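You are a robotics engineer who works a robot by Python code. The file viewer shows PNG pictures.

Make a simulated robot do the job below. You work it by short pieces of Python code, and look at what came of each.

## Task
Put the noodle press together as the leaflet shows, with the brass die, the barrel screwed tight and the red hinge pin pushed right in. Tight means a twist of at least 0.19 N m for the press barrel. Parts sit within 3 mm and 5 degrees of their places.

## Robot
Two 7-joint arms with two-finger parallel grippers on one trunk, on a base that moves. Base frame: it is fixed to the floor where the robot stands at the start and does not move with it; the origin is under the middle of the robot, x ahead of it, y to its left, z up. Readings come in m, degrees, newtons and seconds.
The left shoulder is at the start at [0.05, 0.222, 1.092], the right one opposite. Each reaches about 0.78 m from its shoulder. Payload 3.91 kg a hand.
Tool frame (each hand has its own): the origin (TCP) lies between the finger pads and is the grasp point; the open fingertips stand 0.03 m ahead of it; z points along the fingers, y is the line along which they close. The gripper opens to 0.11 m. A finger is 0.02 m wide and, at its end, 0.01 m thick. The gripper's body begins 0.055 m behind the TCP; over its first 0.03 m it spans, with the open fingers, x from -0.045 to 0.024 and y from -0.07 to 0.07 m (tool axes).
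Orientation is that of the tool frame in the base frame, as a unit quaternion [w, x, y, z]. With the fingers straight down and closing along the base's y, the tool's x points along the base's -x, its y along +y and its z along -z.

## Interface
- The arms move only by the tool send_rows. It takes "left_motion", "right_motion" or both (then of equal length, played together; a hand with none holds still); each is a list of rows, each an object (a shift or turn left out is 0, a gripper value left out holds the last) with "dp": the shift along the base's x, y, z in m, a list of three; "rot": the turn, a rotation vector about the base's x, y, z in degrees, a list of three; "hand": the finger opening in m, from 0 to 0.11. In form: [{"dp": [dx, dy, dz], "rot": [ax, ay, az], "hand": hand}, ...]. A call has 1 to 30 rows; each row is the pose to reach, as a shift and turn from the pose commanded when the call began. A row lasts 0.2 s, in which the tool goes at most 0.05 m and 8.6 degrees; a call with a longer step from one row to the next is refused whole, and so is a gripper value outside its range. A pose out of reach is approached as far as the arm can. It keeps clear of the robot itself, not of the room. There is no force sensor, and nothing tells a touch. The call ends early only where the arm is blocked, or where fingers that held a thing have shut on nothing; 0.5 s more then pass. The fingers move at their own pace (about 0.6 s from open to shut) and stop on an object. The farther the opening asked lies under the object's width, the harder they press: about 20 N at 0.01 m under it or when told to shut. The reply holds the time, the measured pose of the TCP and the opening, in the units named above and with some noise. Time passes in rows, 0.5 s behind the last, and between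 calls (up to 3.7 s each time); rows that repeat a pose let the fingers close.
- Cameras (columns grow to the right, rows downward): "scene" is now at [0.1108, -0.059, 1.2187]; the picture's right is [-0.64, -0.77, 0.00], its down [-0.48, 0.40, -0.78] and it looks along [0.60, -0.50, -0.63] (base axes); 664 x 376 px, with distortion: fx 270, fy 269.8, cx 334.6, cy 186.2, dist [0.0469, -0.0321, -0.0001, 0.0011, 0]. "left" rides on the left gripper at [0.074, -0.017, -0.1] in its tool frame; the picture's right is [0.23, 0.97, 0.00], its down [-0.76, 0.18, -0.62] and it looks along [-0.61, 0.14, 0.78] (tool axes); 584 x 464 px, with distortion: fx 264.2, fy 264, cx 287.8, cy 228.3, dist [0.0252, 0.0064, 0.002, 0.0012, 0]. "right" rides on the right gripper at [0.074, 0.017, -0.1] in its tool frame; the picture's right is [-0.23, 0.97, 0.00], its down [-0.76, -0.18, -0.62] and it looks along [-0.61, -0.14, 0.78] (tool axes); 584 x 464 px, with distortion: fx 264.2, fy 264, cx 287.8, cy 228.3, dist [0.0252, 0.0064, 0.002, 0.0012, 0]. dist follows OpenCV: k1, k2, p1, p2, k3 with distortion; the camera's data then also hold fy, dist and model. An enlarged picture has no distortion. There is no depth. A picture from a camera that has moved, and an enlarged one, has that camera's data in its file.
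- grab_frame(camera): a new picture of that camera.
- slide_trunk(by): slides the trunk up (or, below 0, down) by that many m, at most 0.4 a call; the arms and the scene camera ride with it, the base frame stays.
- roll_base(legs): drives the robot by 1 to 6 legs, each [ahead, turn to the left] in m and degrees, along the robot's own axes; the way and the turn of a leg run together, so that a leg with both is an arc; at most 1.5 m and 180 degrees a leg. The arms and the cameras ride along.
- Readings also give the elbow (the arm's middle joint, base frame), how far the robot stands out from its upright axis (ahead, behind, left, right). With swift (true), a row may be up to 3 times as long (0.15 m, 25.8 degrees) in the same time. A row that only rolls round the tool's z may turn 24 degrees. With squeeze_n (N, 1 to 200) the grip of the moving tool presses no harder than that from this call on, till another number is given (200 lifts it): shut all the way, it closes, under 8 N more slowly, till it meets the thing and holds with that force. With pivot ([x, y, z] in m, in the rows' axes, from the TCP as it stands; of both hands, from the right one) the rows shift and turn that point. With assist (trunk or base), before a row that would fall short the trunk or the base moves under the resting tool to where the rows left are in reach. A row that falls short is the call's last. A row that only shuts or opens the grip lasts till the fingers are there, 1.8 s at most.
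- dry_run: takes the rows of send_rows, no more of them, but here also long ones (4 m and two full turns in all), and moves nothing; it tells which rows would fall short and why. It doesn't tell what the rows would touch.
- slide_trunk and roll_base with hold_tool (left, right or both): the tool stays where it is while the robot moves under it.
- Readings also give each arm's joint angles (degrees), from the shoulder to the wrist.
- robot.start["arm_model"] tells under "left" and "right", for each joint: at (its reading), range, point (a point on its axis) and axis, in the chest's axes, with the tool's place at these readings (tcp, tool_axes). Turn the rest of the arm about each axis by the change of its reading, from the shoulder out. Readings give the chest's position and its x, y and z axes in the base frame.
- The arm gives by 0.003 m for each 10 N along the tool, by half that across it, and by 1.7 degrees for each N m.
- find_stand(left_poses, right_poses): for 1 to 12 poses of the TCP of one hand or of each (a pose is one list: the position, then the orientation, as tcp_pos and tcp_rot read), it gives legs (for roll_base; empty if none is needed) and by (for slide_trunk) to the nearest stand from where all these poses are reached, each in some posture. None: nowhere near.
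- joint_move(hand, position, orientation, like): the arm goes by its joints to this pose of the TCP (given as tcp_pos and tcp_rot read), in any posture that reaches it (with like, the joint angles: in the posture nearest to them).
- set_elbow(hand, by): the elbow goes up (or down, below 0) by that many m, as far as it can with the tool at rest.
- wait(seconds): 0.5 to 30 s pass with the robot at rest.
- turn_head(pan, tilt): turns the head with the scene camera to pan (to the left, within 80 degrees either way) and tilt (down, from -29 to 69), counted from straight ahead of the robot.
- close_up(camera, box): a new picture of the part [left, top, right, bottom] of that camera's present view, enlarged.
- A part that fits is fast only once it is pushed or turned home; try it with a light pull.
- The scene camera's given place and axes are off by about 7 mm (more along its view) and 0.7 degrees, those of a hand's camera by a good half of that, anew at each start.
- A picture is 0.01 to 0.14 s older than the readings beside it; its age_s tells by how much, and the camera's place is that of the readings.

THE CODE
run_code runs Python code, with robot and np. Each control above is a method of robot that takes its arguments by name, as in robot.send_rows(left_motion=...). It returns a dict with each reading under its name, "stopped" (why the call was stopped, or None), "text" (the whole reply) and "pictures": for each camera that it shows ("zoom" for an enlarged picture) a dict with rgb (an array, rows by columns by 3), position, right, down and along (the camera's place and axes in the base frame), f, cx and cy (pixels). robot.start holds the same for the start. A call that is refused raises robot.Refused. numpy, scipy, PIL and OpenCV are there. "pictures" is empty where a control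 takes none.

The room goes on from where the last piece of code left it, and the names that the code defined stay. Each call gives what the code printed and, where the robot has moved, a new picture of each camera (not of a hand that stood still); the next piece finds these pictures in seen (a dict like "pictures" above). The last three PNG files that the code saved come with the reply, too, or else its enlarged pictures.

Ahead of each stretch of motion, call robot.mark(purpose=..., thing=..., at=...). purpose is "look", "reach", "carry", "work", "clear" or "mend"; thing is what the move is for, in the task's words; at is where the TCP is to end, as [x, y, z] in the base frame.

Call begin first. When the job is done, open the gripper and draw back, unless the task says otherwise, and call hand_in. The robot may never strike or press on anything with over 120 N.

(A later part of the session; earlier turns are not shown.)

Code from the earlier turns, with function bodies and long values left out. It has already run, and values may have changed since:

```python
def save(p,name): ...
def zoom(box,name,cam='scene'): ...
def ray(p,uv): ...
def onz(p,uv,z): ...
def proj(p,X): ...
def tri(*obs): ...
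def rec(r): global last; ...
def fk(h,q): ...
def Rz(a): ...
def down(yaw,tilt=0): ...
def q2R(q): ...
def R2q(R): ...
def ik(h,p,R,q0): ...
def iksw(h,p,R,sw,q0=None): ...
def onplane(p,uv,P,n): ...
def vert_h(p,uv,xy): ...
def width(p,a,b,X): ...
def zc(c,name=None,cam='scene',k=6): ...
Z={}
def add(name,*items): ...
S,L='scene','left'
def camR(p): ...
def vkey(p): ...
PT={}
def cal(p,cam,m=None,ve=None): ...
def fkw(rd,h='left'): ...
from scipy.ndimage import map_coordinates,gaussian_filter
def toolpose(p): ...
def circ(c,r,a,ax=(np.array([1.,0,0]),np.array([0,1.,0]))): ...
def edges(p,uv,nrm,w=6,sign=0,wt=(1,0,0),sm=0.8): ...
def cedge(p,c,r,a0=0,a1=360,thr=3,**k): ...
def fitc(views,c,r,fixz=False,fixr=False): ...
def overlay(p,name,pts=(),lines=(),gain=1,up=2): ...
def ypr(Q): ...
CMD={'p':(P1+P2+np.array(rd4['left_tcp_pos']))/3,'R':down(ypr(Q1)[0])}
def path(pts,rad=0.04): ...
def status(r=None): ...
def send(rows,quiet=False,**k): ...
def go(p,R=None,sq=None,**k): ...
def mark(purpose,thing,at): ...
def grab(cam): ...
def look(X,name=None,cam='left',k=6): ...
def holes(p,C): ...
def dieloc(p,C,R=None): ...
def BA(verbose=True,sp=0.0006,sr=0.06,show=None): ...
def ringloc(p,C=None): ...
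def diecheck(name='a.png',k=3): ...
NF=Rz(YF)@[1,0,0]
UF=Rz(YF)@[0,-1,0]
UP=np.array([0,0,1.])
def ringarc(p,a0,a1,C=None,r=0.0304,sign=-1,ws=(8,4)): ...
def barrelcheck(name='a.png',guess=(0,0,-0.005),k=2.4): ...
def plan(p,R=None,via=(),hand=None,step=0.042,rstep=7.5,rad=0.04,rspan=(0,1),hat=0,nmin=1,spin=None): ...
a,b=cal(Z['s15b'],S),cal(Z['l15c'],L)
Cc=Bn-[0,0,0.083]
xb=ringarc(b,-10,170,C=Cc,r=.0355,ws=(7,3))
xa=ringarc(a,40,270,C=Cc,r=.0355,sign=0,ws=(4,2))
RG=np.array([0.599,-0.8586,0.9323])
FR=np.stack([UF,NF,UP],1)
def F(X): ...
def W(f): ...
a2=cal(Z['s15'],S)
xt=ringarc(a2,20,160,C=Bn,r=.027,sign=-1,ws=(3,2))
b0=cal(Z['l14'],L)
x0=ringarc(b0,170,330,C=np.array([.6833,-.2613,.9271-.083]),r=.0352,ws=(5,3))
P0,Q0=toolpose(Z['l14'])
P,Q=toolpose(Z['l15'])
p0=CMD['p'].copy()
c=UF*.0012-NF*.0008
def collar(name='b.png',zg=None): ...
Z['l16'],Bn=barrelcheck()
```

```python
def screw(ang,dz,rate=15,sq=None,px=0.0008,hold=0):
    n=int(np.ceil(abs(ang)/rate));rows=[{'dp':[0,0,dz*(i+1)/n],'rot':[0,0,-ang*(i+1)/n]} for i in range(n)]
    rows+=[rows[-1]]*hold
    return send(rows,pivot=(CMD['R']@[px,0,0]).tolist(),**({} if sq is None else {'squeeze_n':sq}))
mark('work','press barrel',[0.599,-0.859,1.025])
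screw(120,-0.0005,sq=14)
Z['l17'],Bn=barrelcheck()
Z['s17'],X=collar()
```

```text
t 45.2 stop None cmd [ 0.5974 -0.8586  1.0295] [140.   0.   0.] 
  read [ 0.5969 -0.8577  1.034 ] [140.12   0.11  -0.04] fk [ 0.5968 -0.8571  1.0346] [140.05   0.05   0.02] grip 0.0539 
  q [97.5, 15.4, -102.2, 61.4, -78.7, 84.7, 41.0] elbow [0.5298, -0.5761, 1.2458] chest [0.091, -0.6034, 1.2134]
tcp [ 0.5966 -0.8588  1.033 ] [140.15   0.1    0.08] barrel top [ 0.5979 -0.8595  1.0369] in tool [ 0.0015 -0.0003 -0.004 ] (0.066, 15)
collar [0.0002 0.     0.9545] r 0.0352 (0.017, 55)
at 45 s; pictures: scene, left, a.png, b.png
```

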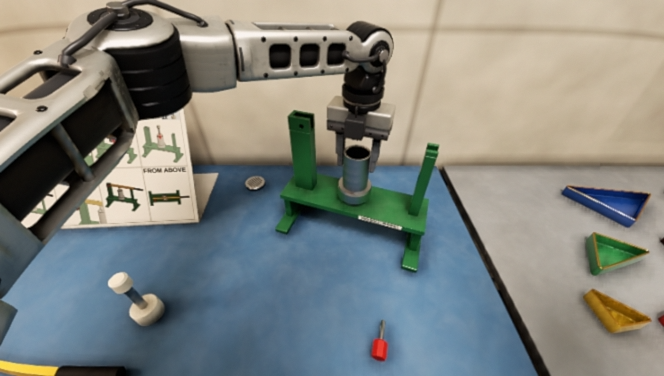

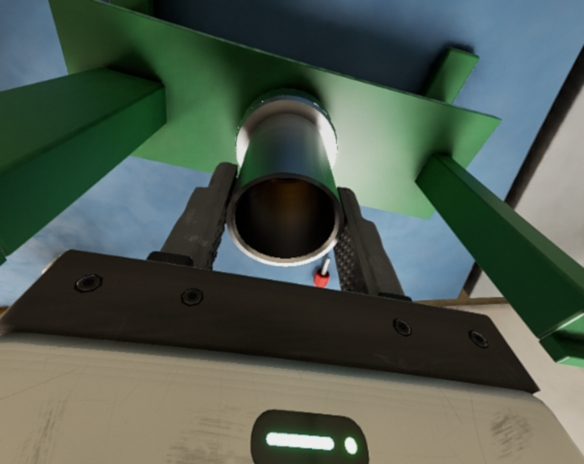

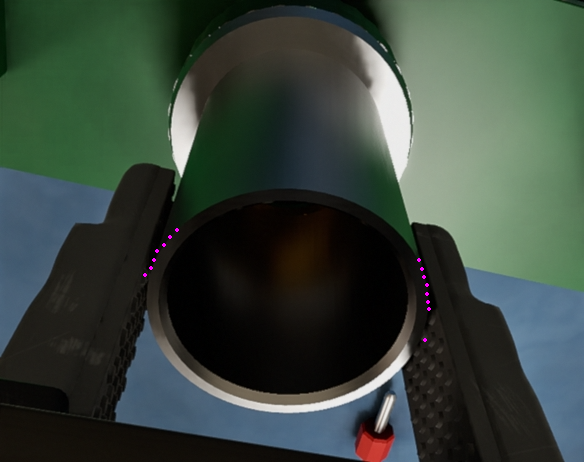

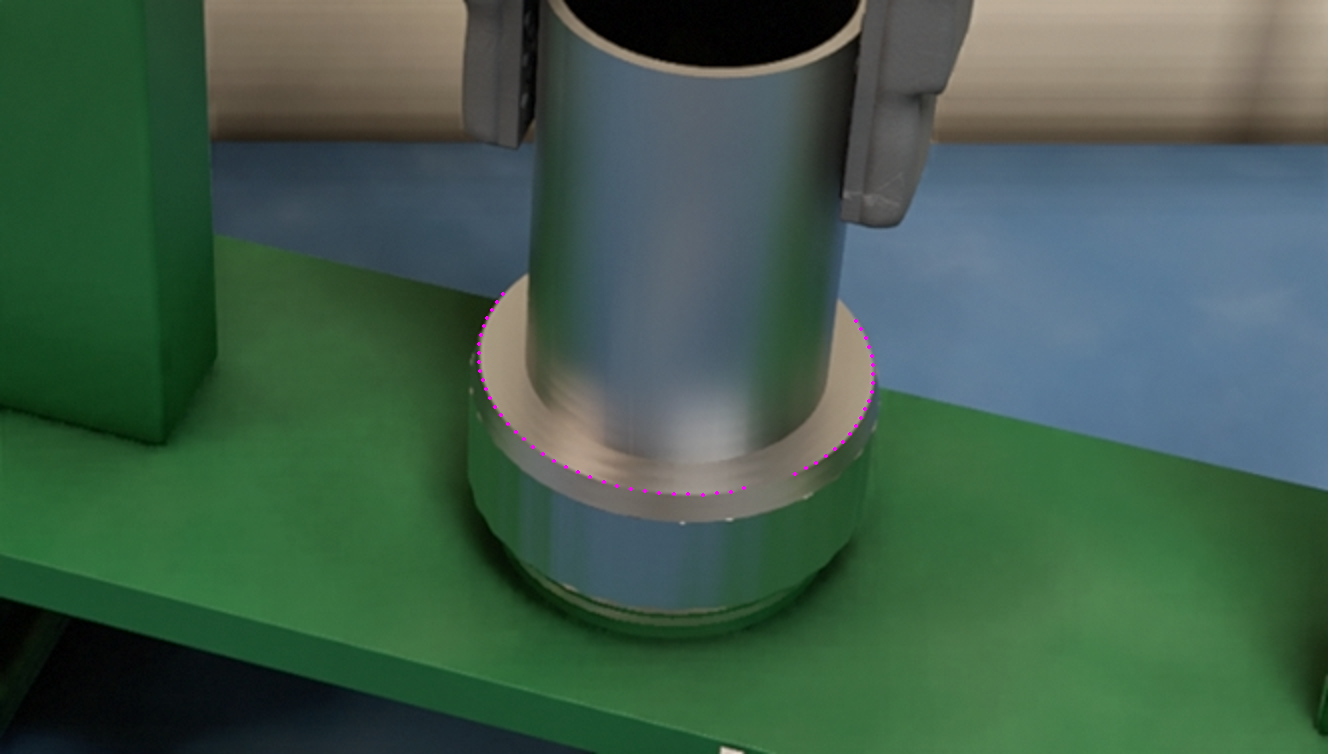

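```python
Z['l17rest']=zc((535,335),None,'left',k=6);Z['l17R']=zc((460,165),None,'left',k=3.6);Z['l17L']=zc((100,110),None,'left',k=3.6)
screw(200,-0.0003,rate=18)
Z['l18']=zc((287,170),'a.png','left',k=2.4)
Z['s18'],X=collar(zg=0.953)
```

```text
t 48.0 stop None cmd [ 0.5985 -0.8598  1.0292] [-60.   0.   0.] 
  read [ 0.5982 -0.8597  1.032 ] [-60.    -0.06  -0.1 ] fk [ 0.5988 -0.8592  1.0324] [-59.98  -0.1    0.01] grip 0.0539 
  q [93.8, 15.6, -95.5, 60.7, -84.6, 87.8, -158.9] elbow [0.5339, -0.5803, 1.2324] chest [0.0917, -0.6039, 1.2137]
collar [ 0.     -0.      0.9528] r 0.0351 (0.004, 55)
at 48 s; pictures: scene, left, a.png, b.png
```

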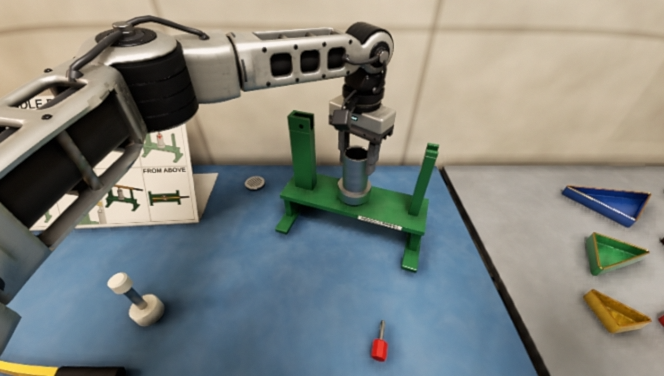

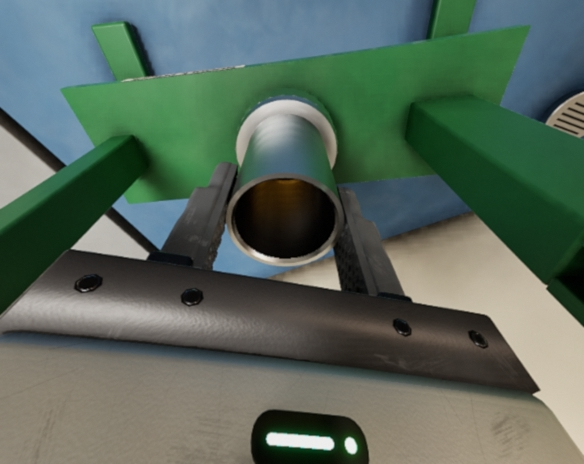

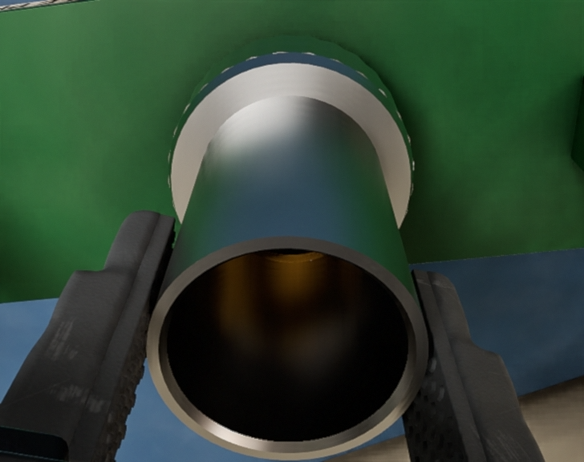

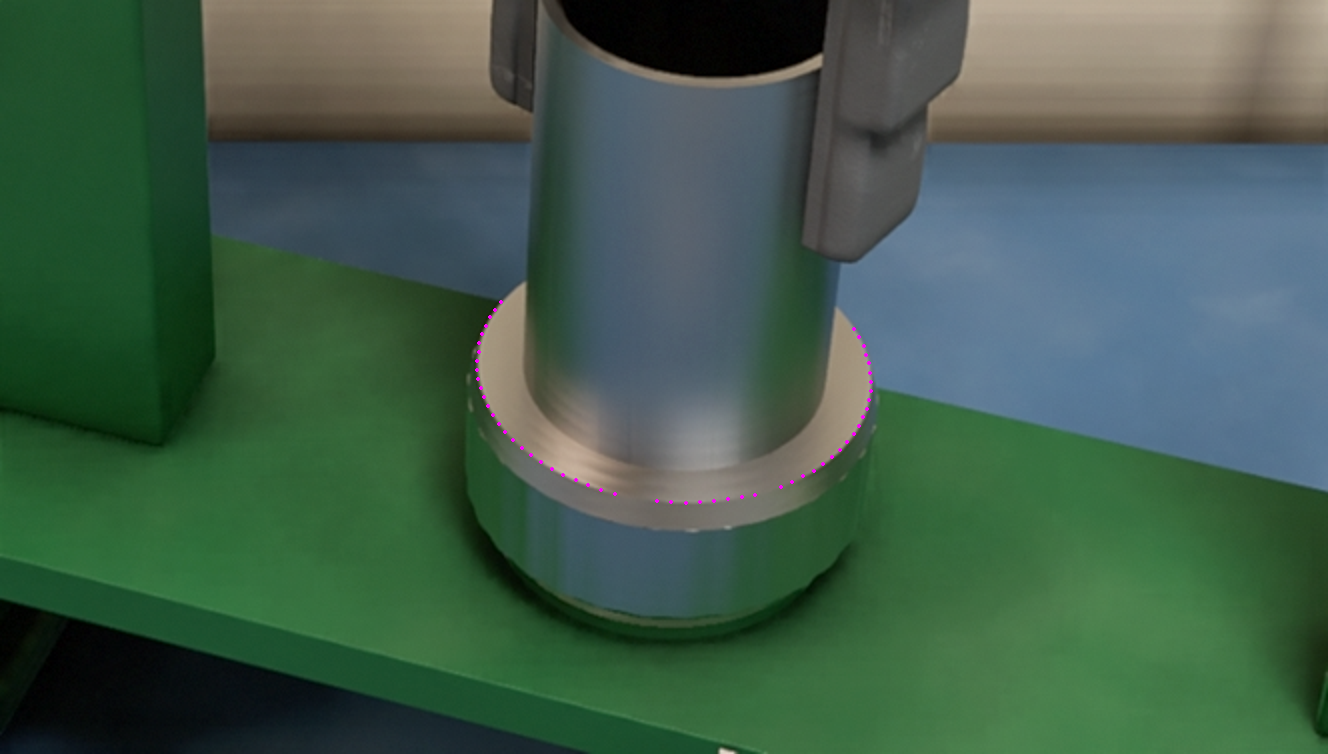

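```python
Z['l18R']=zc((120,120),None,'left',k=3.6);Z['l18L']=zc((470,80),None,'left',k=3.6)
def rewind(ang,dz=0,sq=9,px=0.0008):
    n=int(np.ceil(ang/22));rows=[{'hand':0.074}]+[{'dp':[0,0,dz*(i+1)/n],'rot':[0,0,ang*(i+1)/n]} for i in range(n)]
    rows+=[dict(rows[-1]),dict(rows[-1],hand=0.043)]
    return send(rows,pivot=(CMD['R']@[px,0,0]).tolist(),squeeze_n=sq)
rewind(320)
screw(110,-0.0012,rate=16)
Z['l19']=zc((287,170),'a.png','left',k=2.4)
Z['s19'],X=collar(zg=0.952)
```

```text
t 53.3 stop None cmd [ 0.5979 -0.8599  1.0292] [-100.    0.    0.] 
  read [ 0.597  -0.8603  1.0299] [-99.82   0.07  -0.09] fk [ 0.598  -0.8596  1.031 ] [-99.86   0.07  -0.08] grip 0.0537 
  q [101.1, 13.8, -110.4, 60.7, -71.8, 80.3, 159.8] elbow [0.5269, -0.5808, 1.2622] chest [0.0915, -0.6041, 1.214]
t 55.6 stop None cmd [ 0.5974 -0.8587  1.028 ] [150.   0.   0.] 
  read [ 0.5968 -0.8574  1.0282] [150.09  -0.03  -0.11] fk [ 0.5969 -0.8574  1.0295] [149.96  -0.1   -0.04] grip 0.0537 
  q [97.3, 15.5, -102.9, 61.8, -78.6, 83.7, 51.1] elbow [0.5309, -0.575, 1.245] chest [0.0915, -0.6038, 1.214]
collar [0.    0.    0.952] r 0.0351 (0.013, 56)
at 56 s; pictures: scene, left, a.png, b.png
```

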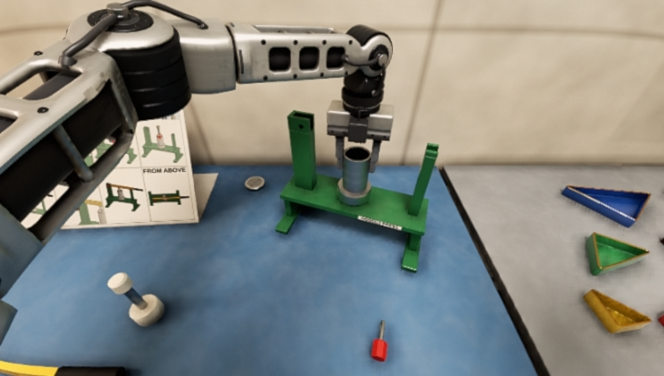

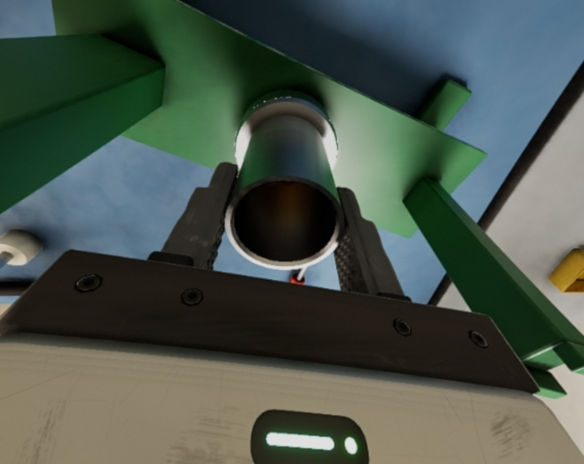

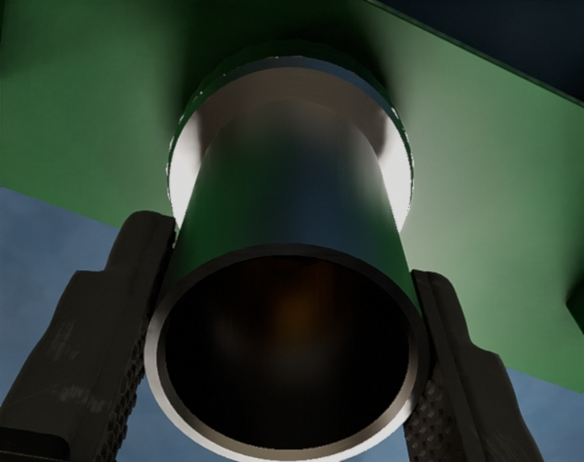

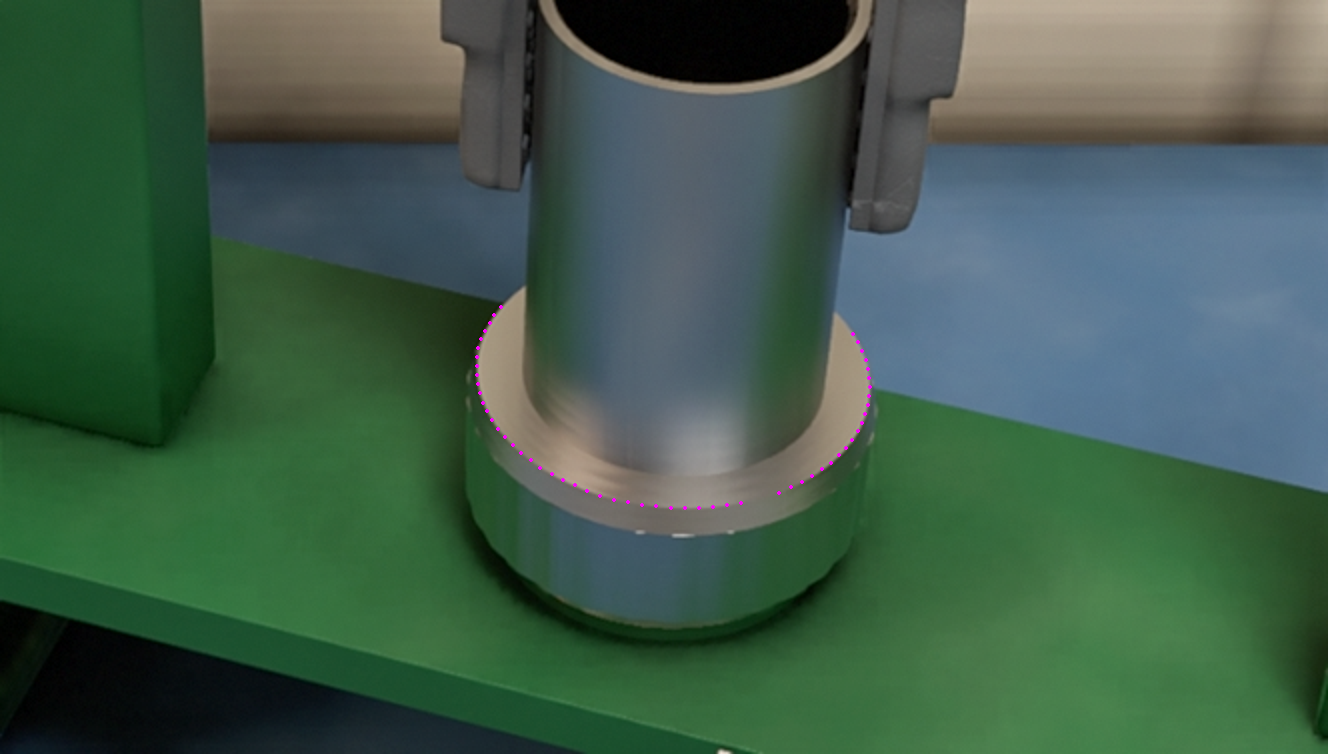

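```python
Z['l19rest']=zc((535,355),None,'left',k=6)
z0=X[2]
screw(105,-0.001,rate=15)
Z['s20'],X=collar('c.png',zg=0.9512)
if z0-X[2]>0.00065 and abs(F(X)[0])<0.001:
    screw(105,-0.001,rate=15)
    Z['s21'],X=collar(zg=0.9503)
Z['l21']=zc((287,170),'a.png','left',k=2.4)
```

```text
t 57.4 stop None cmd [ 0.5986 -0.8586  1.027 ] [45.  0.  0.] 
  read [ 0.5973 -0.8567  1.0281] [45.18  0.15 -0.06] fk [ 0.5988 -0.8572  1.0285] [45.16  0.2  -0.16] grip 0.0537 
  q [95.6, 15.5, -99.9, 61.1, -81.4, 85.5, -53.8] elbow [0.5313, -0.577, 1.2387] chest [0.0917, -0.6036, 1.2139]
collar [ 0.0002 -0.      0.9511] r 0.0351 (0.008, 56)
t 59.2 stop None cmd [ 0.5985 -0.8598  1.026 ] [-60.   0.   0.] 
  read [ 0.5983 -0.8593  1.0275] [-59.85  -0.17  -0.3 ] fk [ 0.599  -0.859   1.0281] [-59.68  -0.23  -0.11] grip 0.0537 
  q [93.4, 15.7, -95.7, 60.9, -84.9, 87.2, -158.5] elbow [0.5343, -0.5756, 1.2299] chest [0.0917, -0.6037, 1.2139]
collar [ 0.0001 -0.      0.9501] r 0.0351 (0.005, 56)
at 59 s; pictures: scene, left, c.png, b.png, a.png
```

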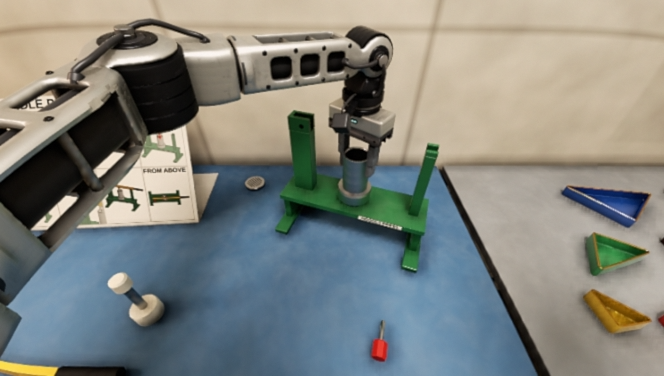

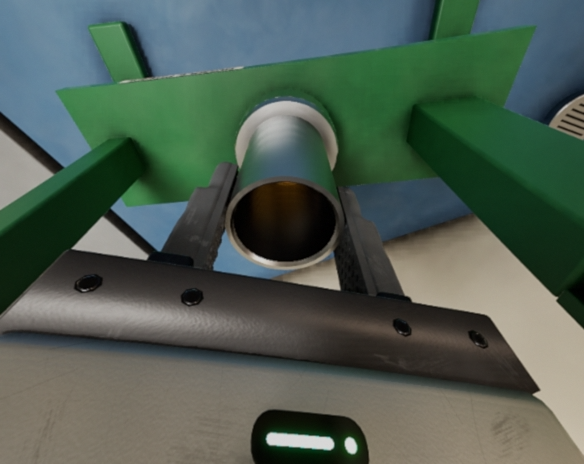

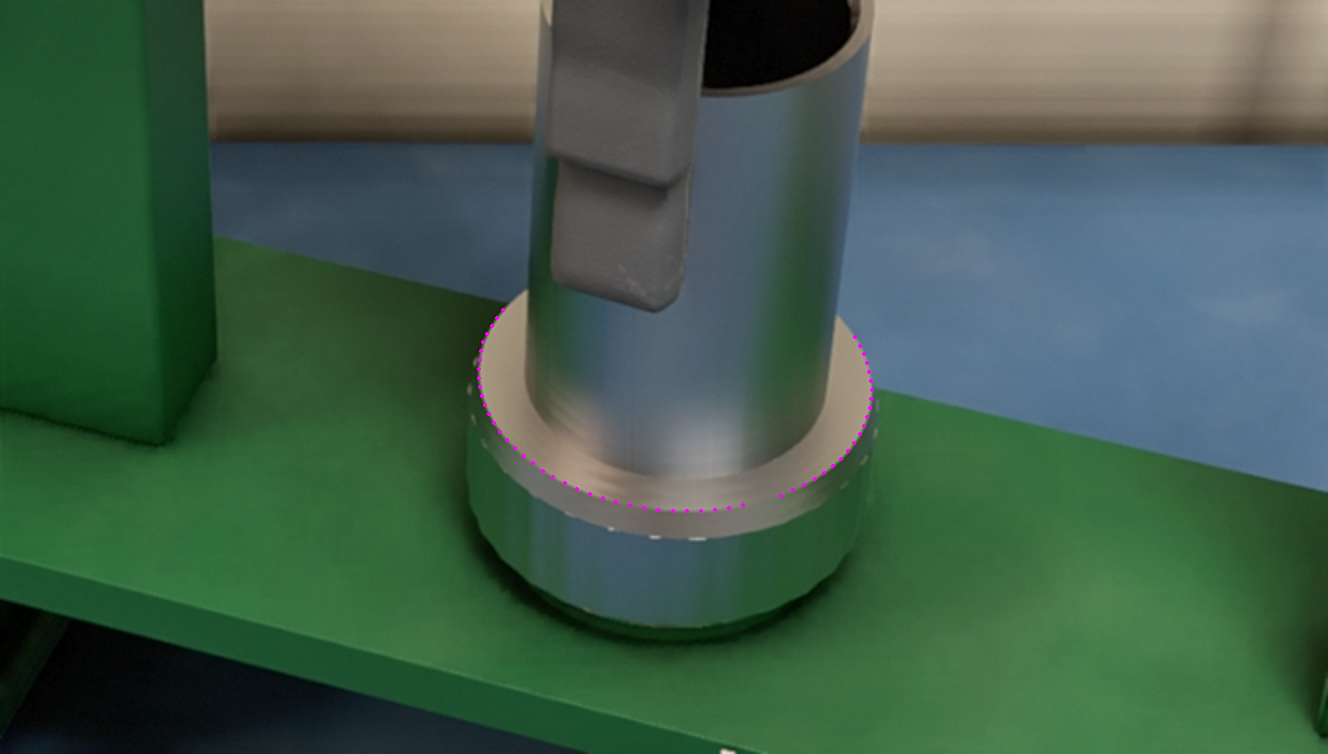

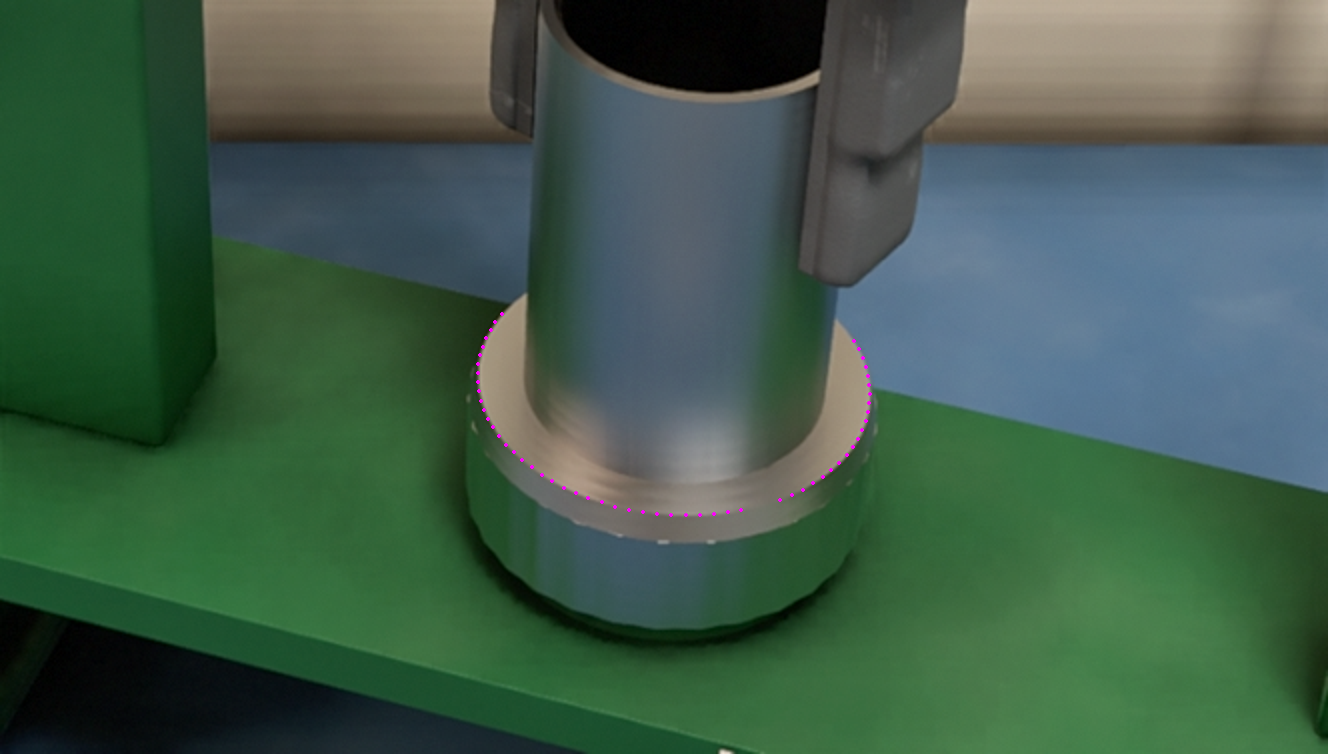

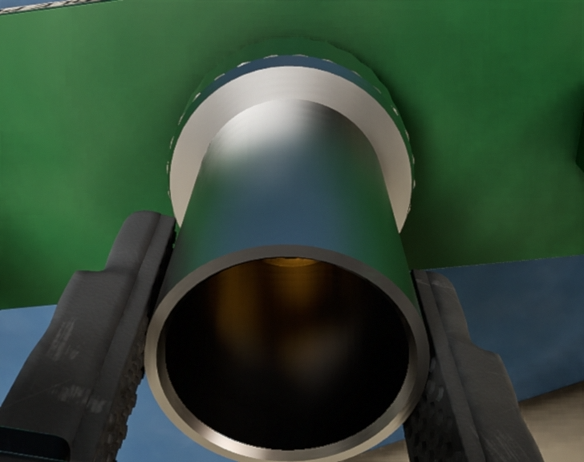

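```python
rewind(320,dz=0.001)
Z['l22']=zc((287,120),'c.png','left',k=4.5)
z0=X[2]
screw(105,-0.001,rate=15)
Z['s23'],X=collar(zg=0.9494)
Z['l23']=zc((287,120),'a.png','left',k=4.5)
```

```text
t 64.4 stop None cmd [ 0.5979 -0.8599  1.027 ] [-100.    0.    0.] 
  read [ 0.5967 -0.8611  1.0281] [-99.98   0.07  -0.09] fk [ 0.5979 -0.8612  1.0277] [-99.86  -0.    -0.05] grip 0.0531 
  q [100.2, 13.7, -109.3, 60.3, -72.9, 80.6, 159.9] elbow [0.527, -0.5824, 1.2564] chest [0.0916, -0.6041, 1.2134]
t 66.3 stop None cmd [ 0.5973 -0.8588  1.026 ] [155.   0.   0.] 
  read [ 0.5947 -0.8565  1.0275] [154.82   0.16   0.2 ] fk [ 0.5958 -0.8565  1.0264] [154.8    0.15   0.16] grip 0.0528 
  q [97.5, 15.3, -104.0, 61.7, -77.7, 83.2, 55.8] elbow [0.5327, -0.5771, 1.2448] chest [0.0911, -0.6034, 1.2137]
collar [0.0001 0.     0.9493] r 0.0351 (0.022, 56)
at 66 s; pictures: scene, left, c.png, b.png, a.png
```

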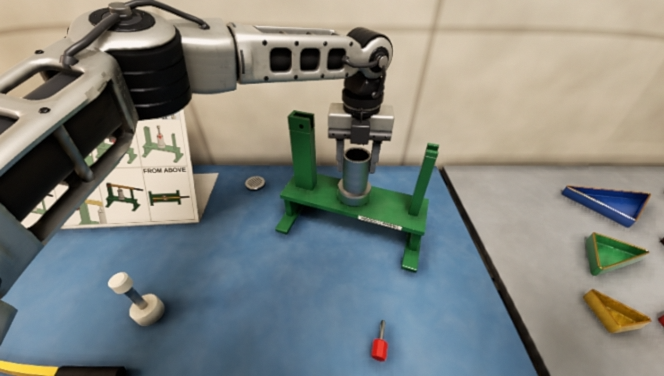

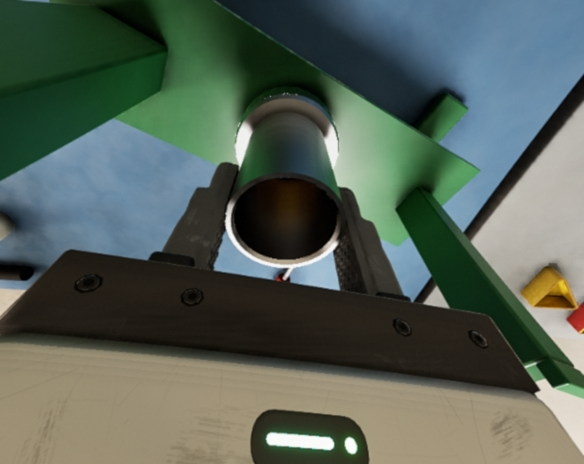

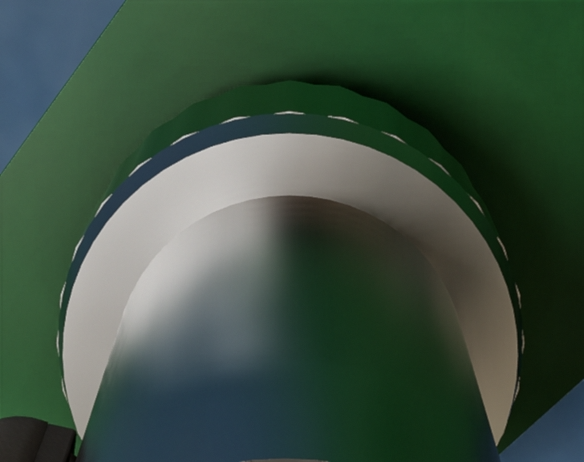

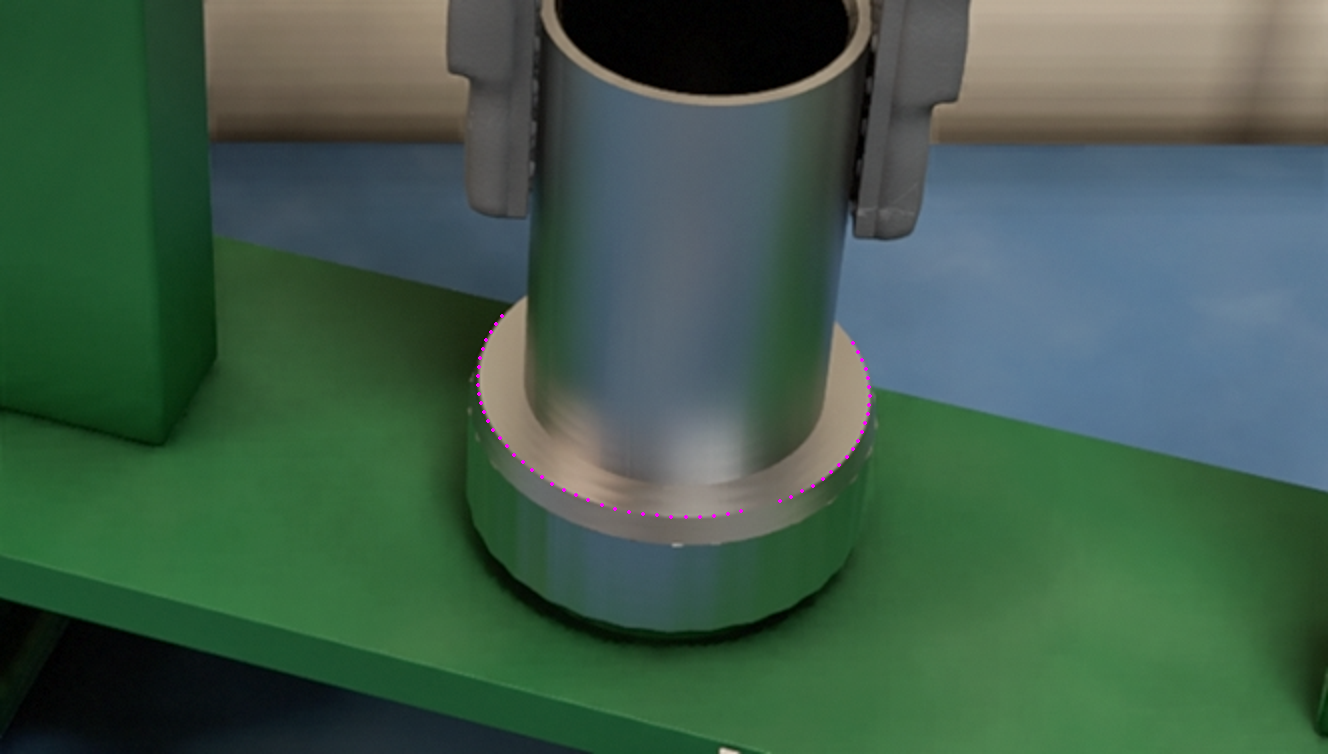

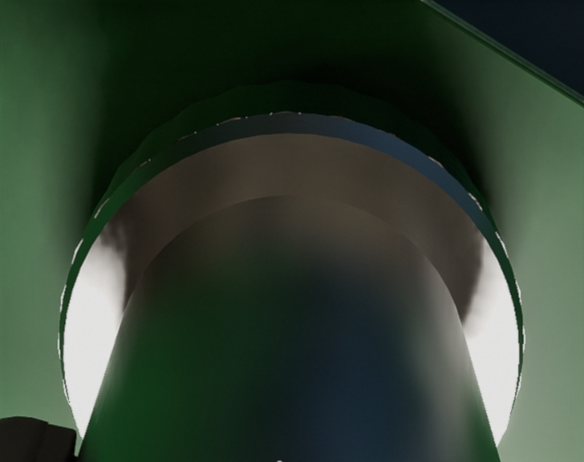

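```python
z0=X[2]
screw(100,-0.0008,rate=15)
Z['s24'],X=collar(zg=0.9486)
Z['l24']=zc((287,120),'a.png','left',k=4.5)
```

```text
t 68.0 stop None cmd [ 0.5985 -0.8585  1.0252] [55.  0.  0.] 
  read [ 0.5974 -0.8558  1.0243] [54.77  0.26 -0.25] fk [ 0.5991 -0.8567  1.0259] [54.89  0.27 -0.1 ] grip 0.0526 
  q [94.8, 15.6, -98.9, 61.0, -82.4, 85.9, -44.1] elbow [0.535, -0.5774, 1.2346] chest [0.0916, -0.6035, 1.2137]
collar [ 0.0001 -0.      0.9485] r 0.0351 (0.011, 58)
at 68 s; pictures: scene, left, b.png, a.png
```

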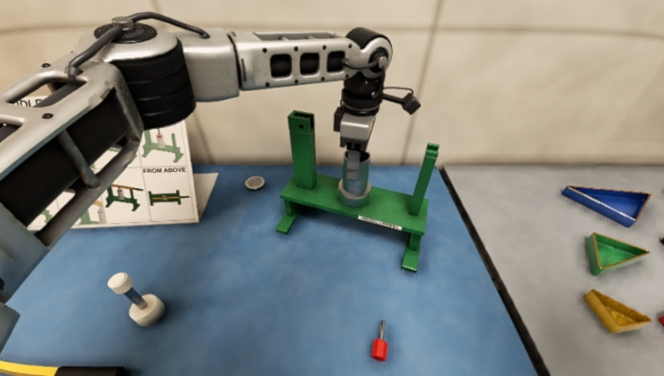

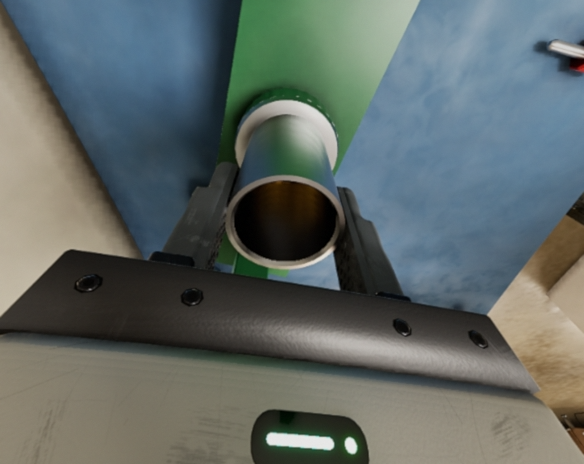

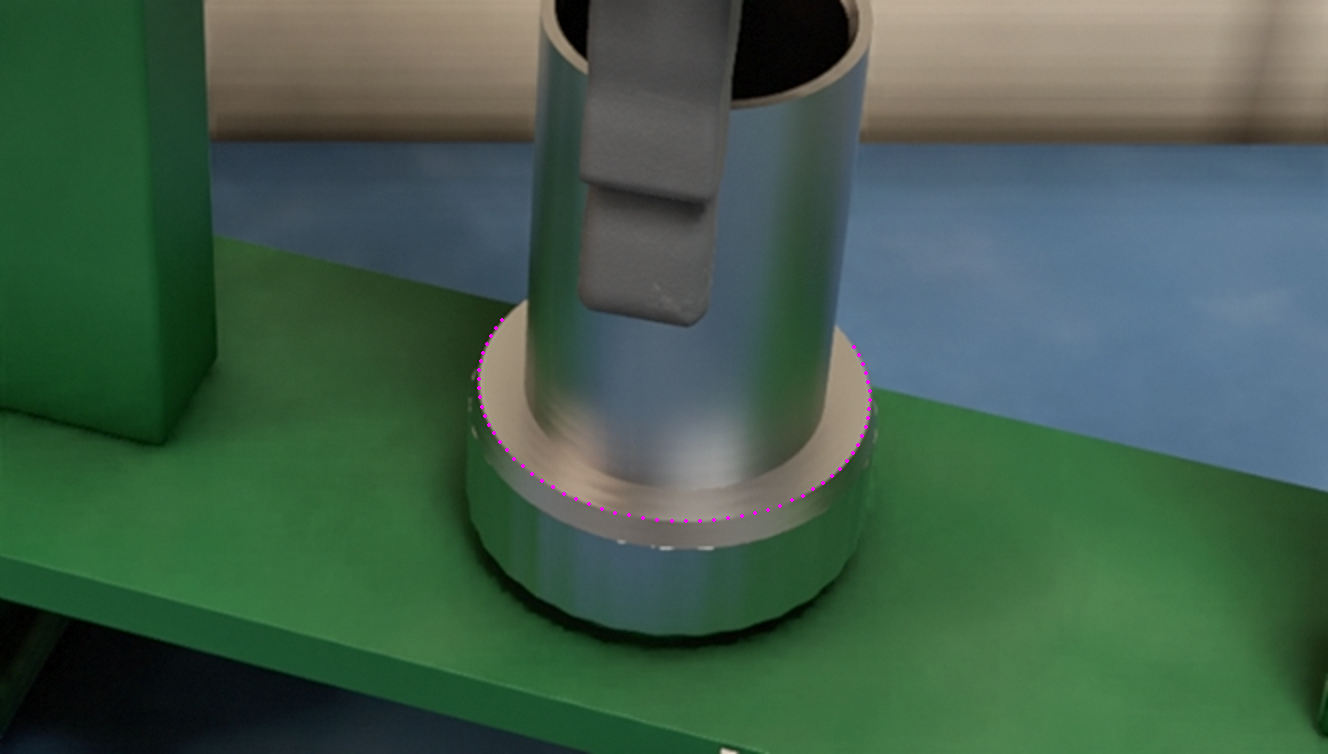

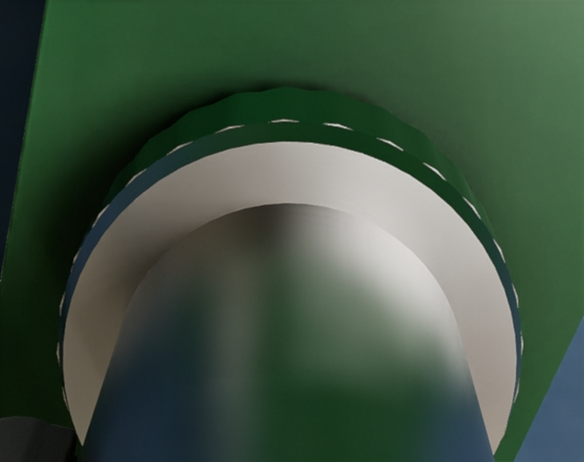

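```python
screw(115,-0.001,rate=15,px=0.0003)
Z['s25'],X=collar(zg=0.9478)
Z['l25']=zc((287,120),'a.png','left',k=4.5)
```

```text
t 70.1 stop None cmd [ 0.5985 -0.859   1.0242] [-60.   0.   0.] 
  read [ 0.5984 -0.86    1.0247] [-60.41  -0.06  -0.1 ] fk [ 0.5993 -0.8591  1.0253] [-60.3   -0.13  -0.1 ] grip 0.0529 
  q [93.7, 15.7, -96.7, 60.9, -84.2, 86.6, -159.2] elbow [0.5339, -0.5805, 1.2271] chest [0.0917, -0.6043, 1.2132]
collar [ 0.0001 -0.      0.9475] r 0.0351 (0.008, 58)
at 70 s; pictures: scene, left, b.png, a.png
```

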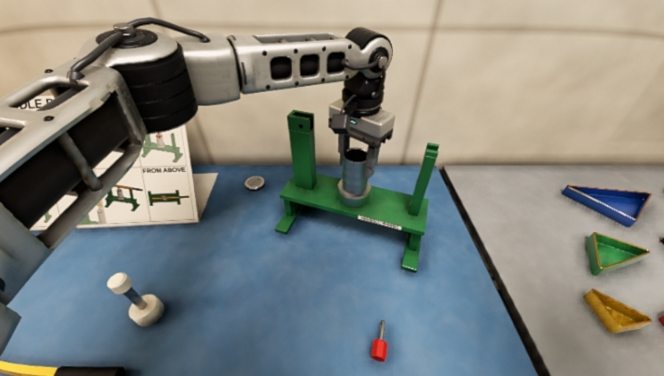

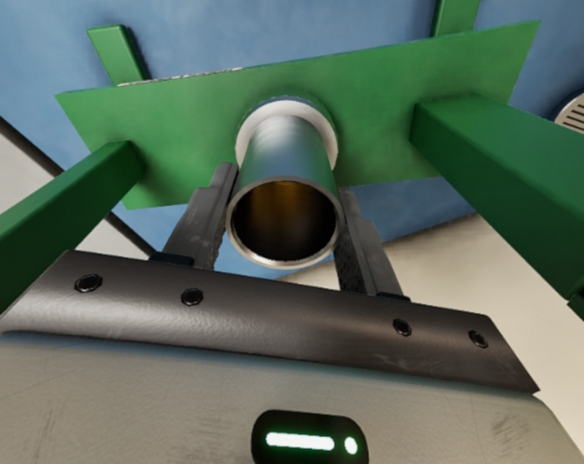

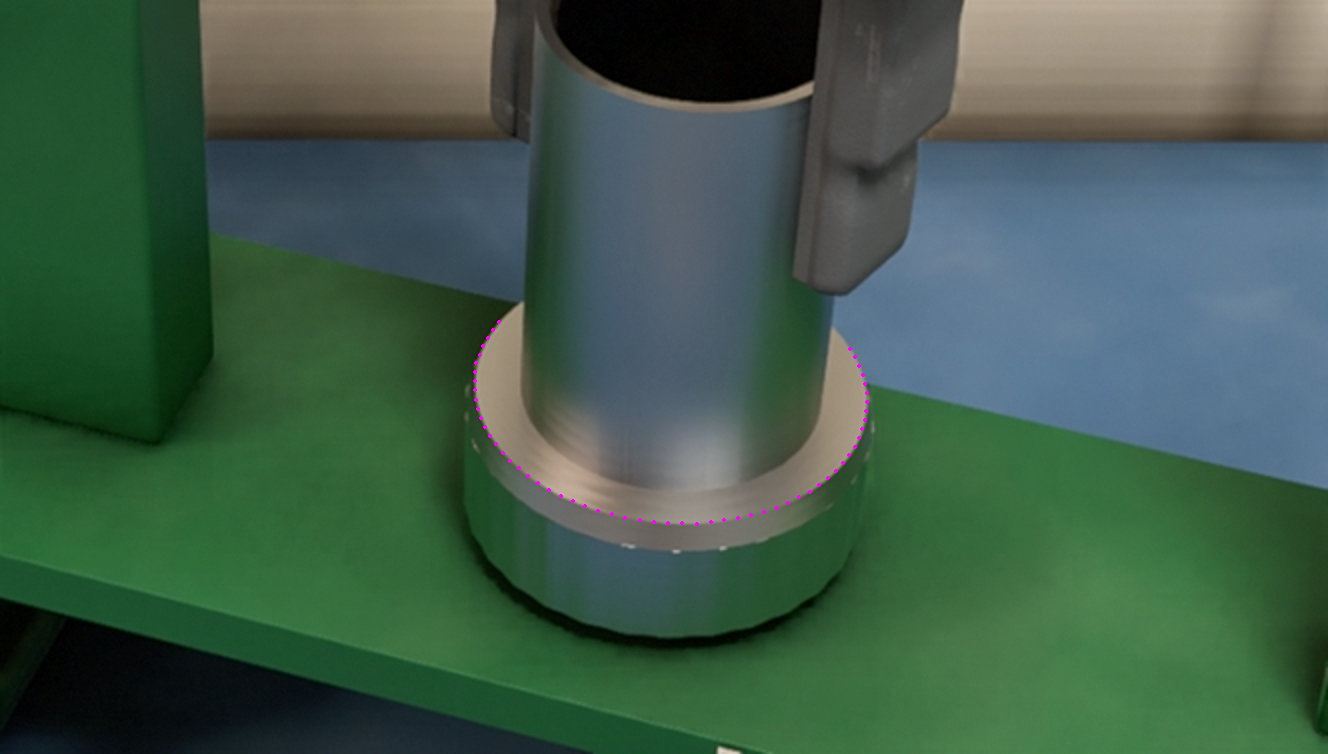

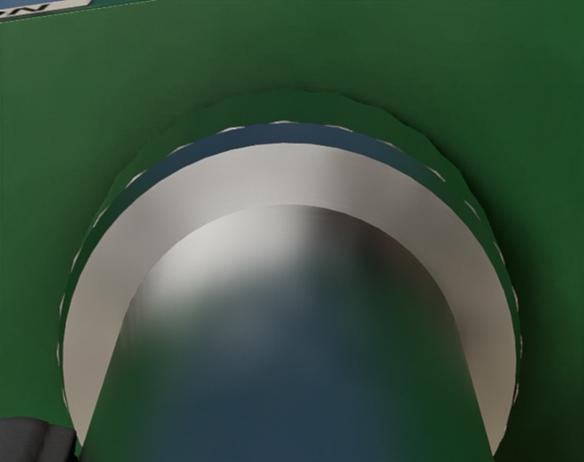

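```python
rewind(320,dz=0.001,px=0.0003)
Z['l26']=zc((287,120),'c.png','left',k=4.5)
screw(140,-0.0012,rate=15,px=0.0003)
Z['s27'],X=collar(zg=0.9466)
Z['l27']=zc((287,120),'a.png','left',k=4.5)
```

```text
t 75.3 stop None cmd [ 0.5983 -0.859   1.0252] [-100.    0.    0.] 
  read [ 0.5966 -0.8611  1.0244] [-99.98   0.07  -0.09] fk [ 0.5982 -0.8598  1.0257] [-99.97   0.13  -0.14] grip 0.0537 
  q [100.1, 13.9, -109.4, 60.6, -73.1, 80.5, 159.9] elbow [0.5261, -0.5862, 1.2571] chest [0.0915, -0.6041, 1.2131]
t 77.7 stop None cmd [ 0.5982 -0.8585  1.024 ] [120.   0.   0.] 
  read [ 0.5979 -0.859   1.0239] [120.16  -0.31  -0.08] fk [ 0.5984 -0.8581  1.0251] [120.2   -0.27  -0.15] grip 0.0539 
  q [96.6, 15.5, -102.4, 61.5, -79.4, 83.5, 21.2] elbow [0.533, -0.5799, 1.2406] chest [0.0916, -0.6039, 1.2134]
collar [ 0.0002 -0.      0.9466] r 0.0351 (0.012, 58)
at 78 s; pictures: scene, left, c.png, b.png, a.png
```

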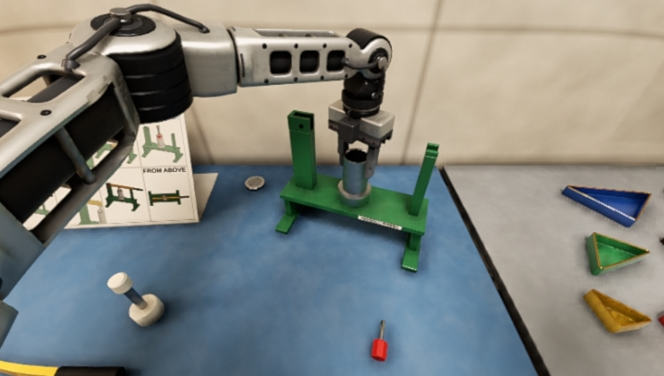

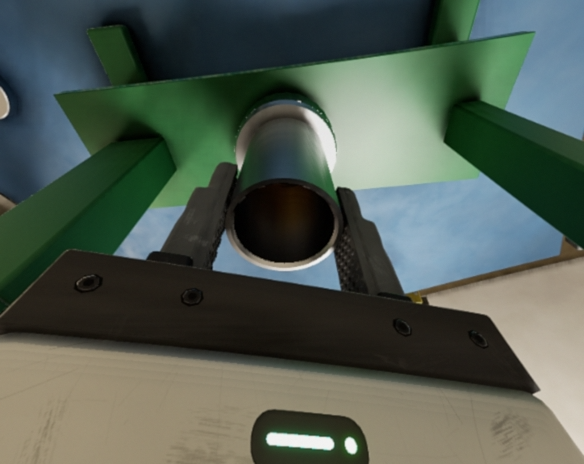

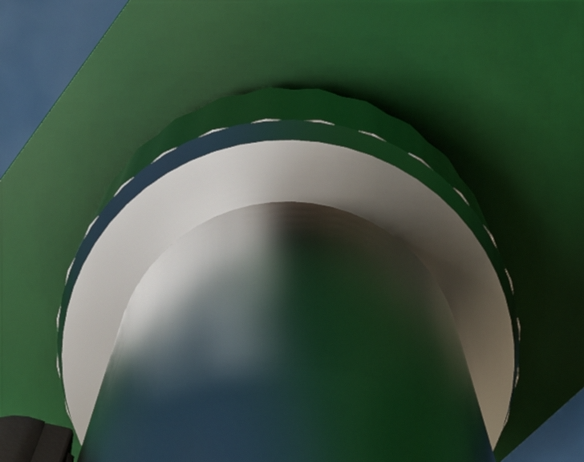

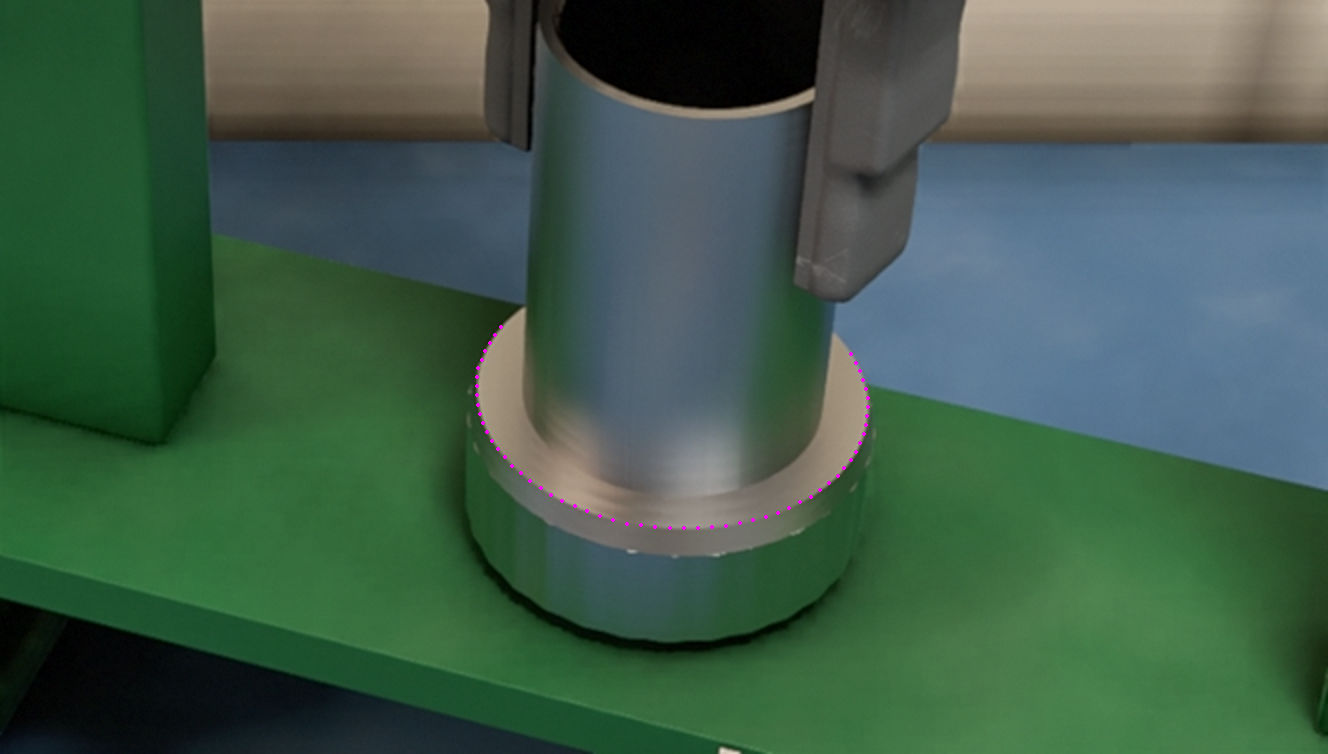

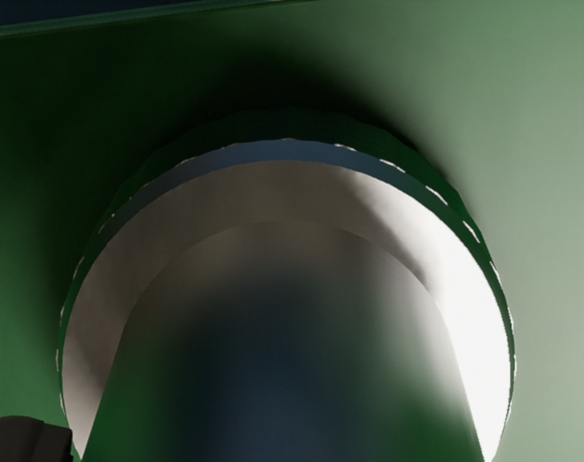

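```python
def knurl(p,show=False):
    b=cal(p,L);P,Q=toolpose(p);y=ypr(Q)[0];C=np.array([RG[0],RG[1],0.9466])
    best=None
    for dx in (-.002,0,.002):
        xb=ringarc(b,y+100,y+260,C=C+Q[:,0]*dx,r=.0352,ws=(6,3));sc=xb[1]+abs(xb[0][3]-.0352)*300
        if best is None or sc<best[0]:best=(sc,xb)
    xb=best[1];c=xb[0][:3];s=xb[0][3]/.0352
    a=np.radians(np.arange(y+120,y+240,.25));im=p['rgb'][:,:,0].astype(float);out=[]
    for r in np.arange(.0366,.0384,.0002):
        uv=proj(b,circ(c-[0,0,.003],r*s,a));v=map_coordinates(im,[uv[:,1],uv[:,0]],order=1);v=np.log(v+20);v-=gaussian_filter(v,40)
        out.append(np.mean(v*np.exp(24j*a)))
    zz=max(out,key=abs);ph=np.degrees(np.angle(zz))/24
    print('yaw',y,'knurl world',round(ph%15,1),'in hand',round((ph-y)%15,1),'amp',round(abs(zz),2),'collar in tool',Q.T@(c-P))
for k in ('l24','l25','l26','l27'):knurl(Z[k])
rows=[{'hand':0.04}]+[{'rot':[0,0,-a]} for a in (5,10,15,19,22)]
send(rows,squeeze_n=18)
Z['s28'],X=collar(zg=0.9466)
Z['l28']=zc((287,120),'a.png','left',k=4.5);knurl(Z['l28'])
```

```text
yaw 54.89 knurl world 1.1 in hand 6.2 amp 0.04 collar in tool [0.0011 0.     0.0777]
yaw -60.4 knurl world 1.1 in hand 1.5 amp 0.04 collar in tool [ 0.001  -0.      0.0772]
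yaw -99.91 knurl world 12.0 in hand 6.9 amp 0.04 collar in tool [ 0.0009 -0.0001  0.0786]
yaw 120.19 knurl world 8.2 in hand 8.0 amp 0.03 collar in tool [ 0.001  -0.0008  0.0783]
t 79.5 stop None cmd [ 0.5982 -0.8585  1.024 ] [98.  0.  0.] 
  read [ 0.5978 -0.8595  1.0241] [98.6  -0.24 -0.1 ] fk [ 0.5985 -0.859   1.0244] [98.47 -0.29 -0.13] grip 0.0539 
  q [96.0, 15.5, -101.2, 61.4, -80.4, 84.1, -0.4] elbow [0.5333, -0.5779, 1.2396] chest [0.0921, -0.6041, 1.2126]
collar [0.0001 0.     0.9466] r 0.0351 (0.008, 58)
yaw 98.71 knurl world 9.6 in hand 0.9 amp 0.05 collar in tool [-0.0022 -0.0001  0.0781]
at 79 s; pictures: scene, left, b.png, a.png
```

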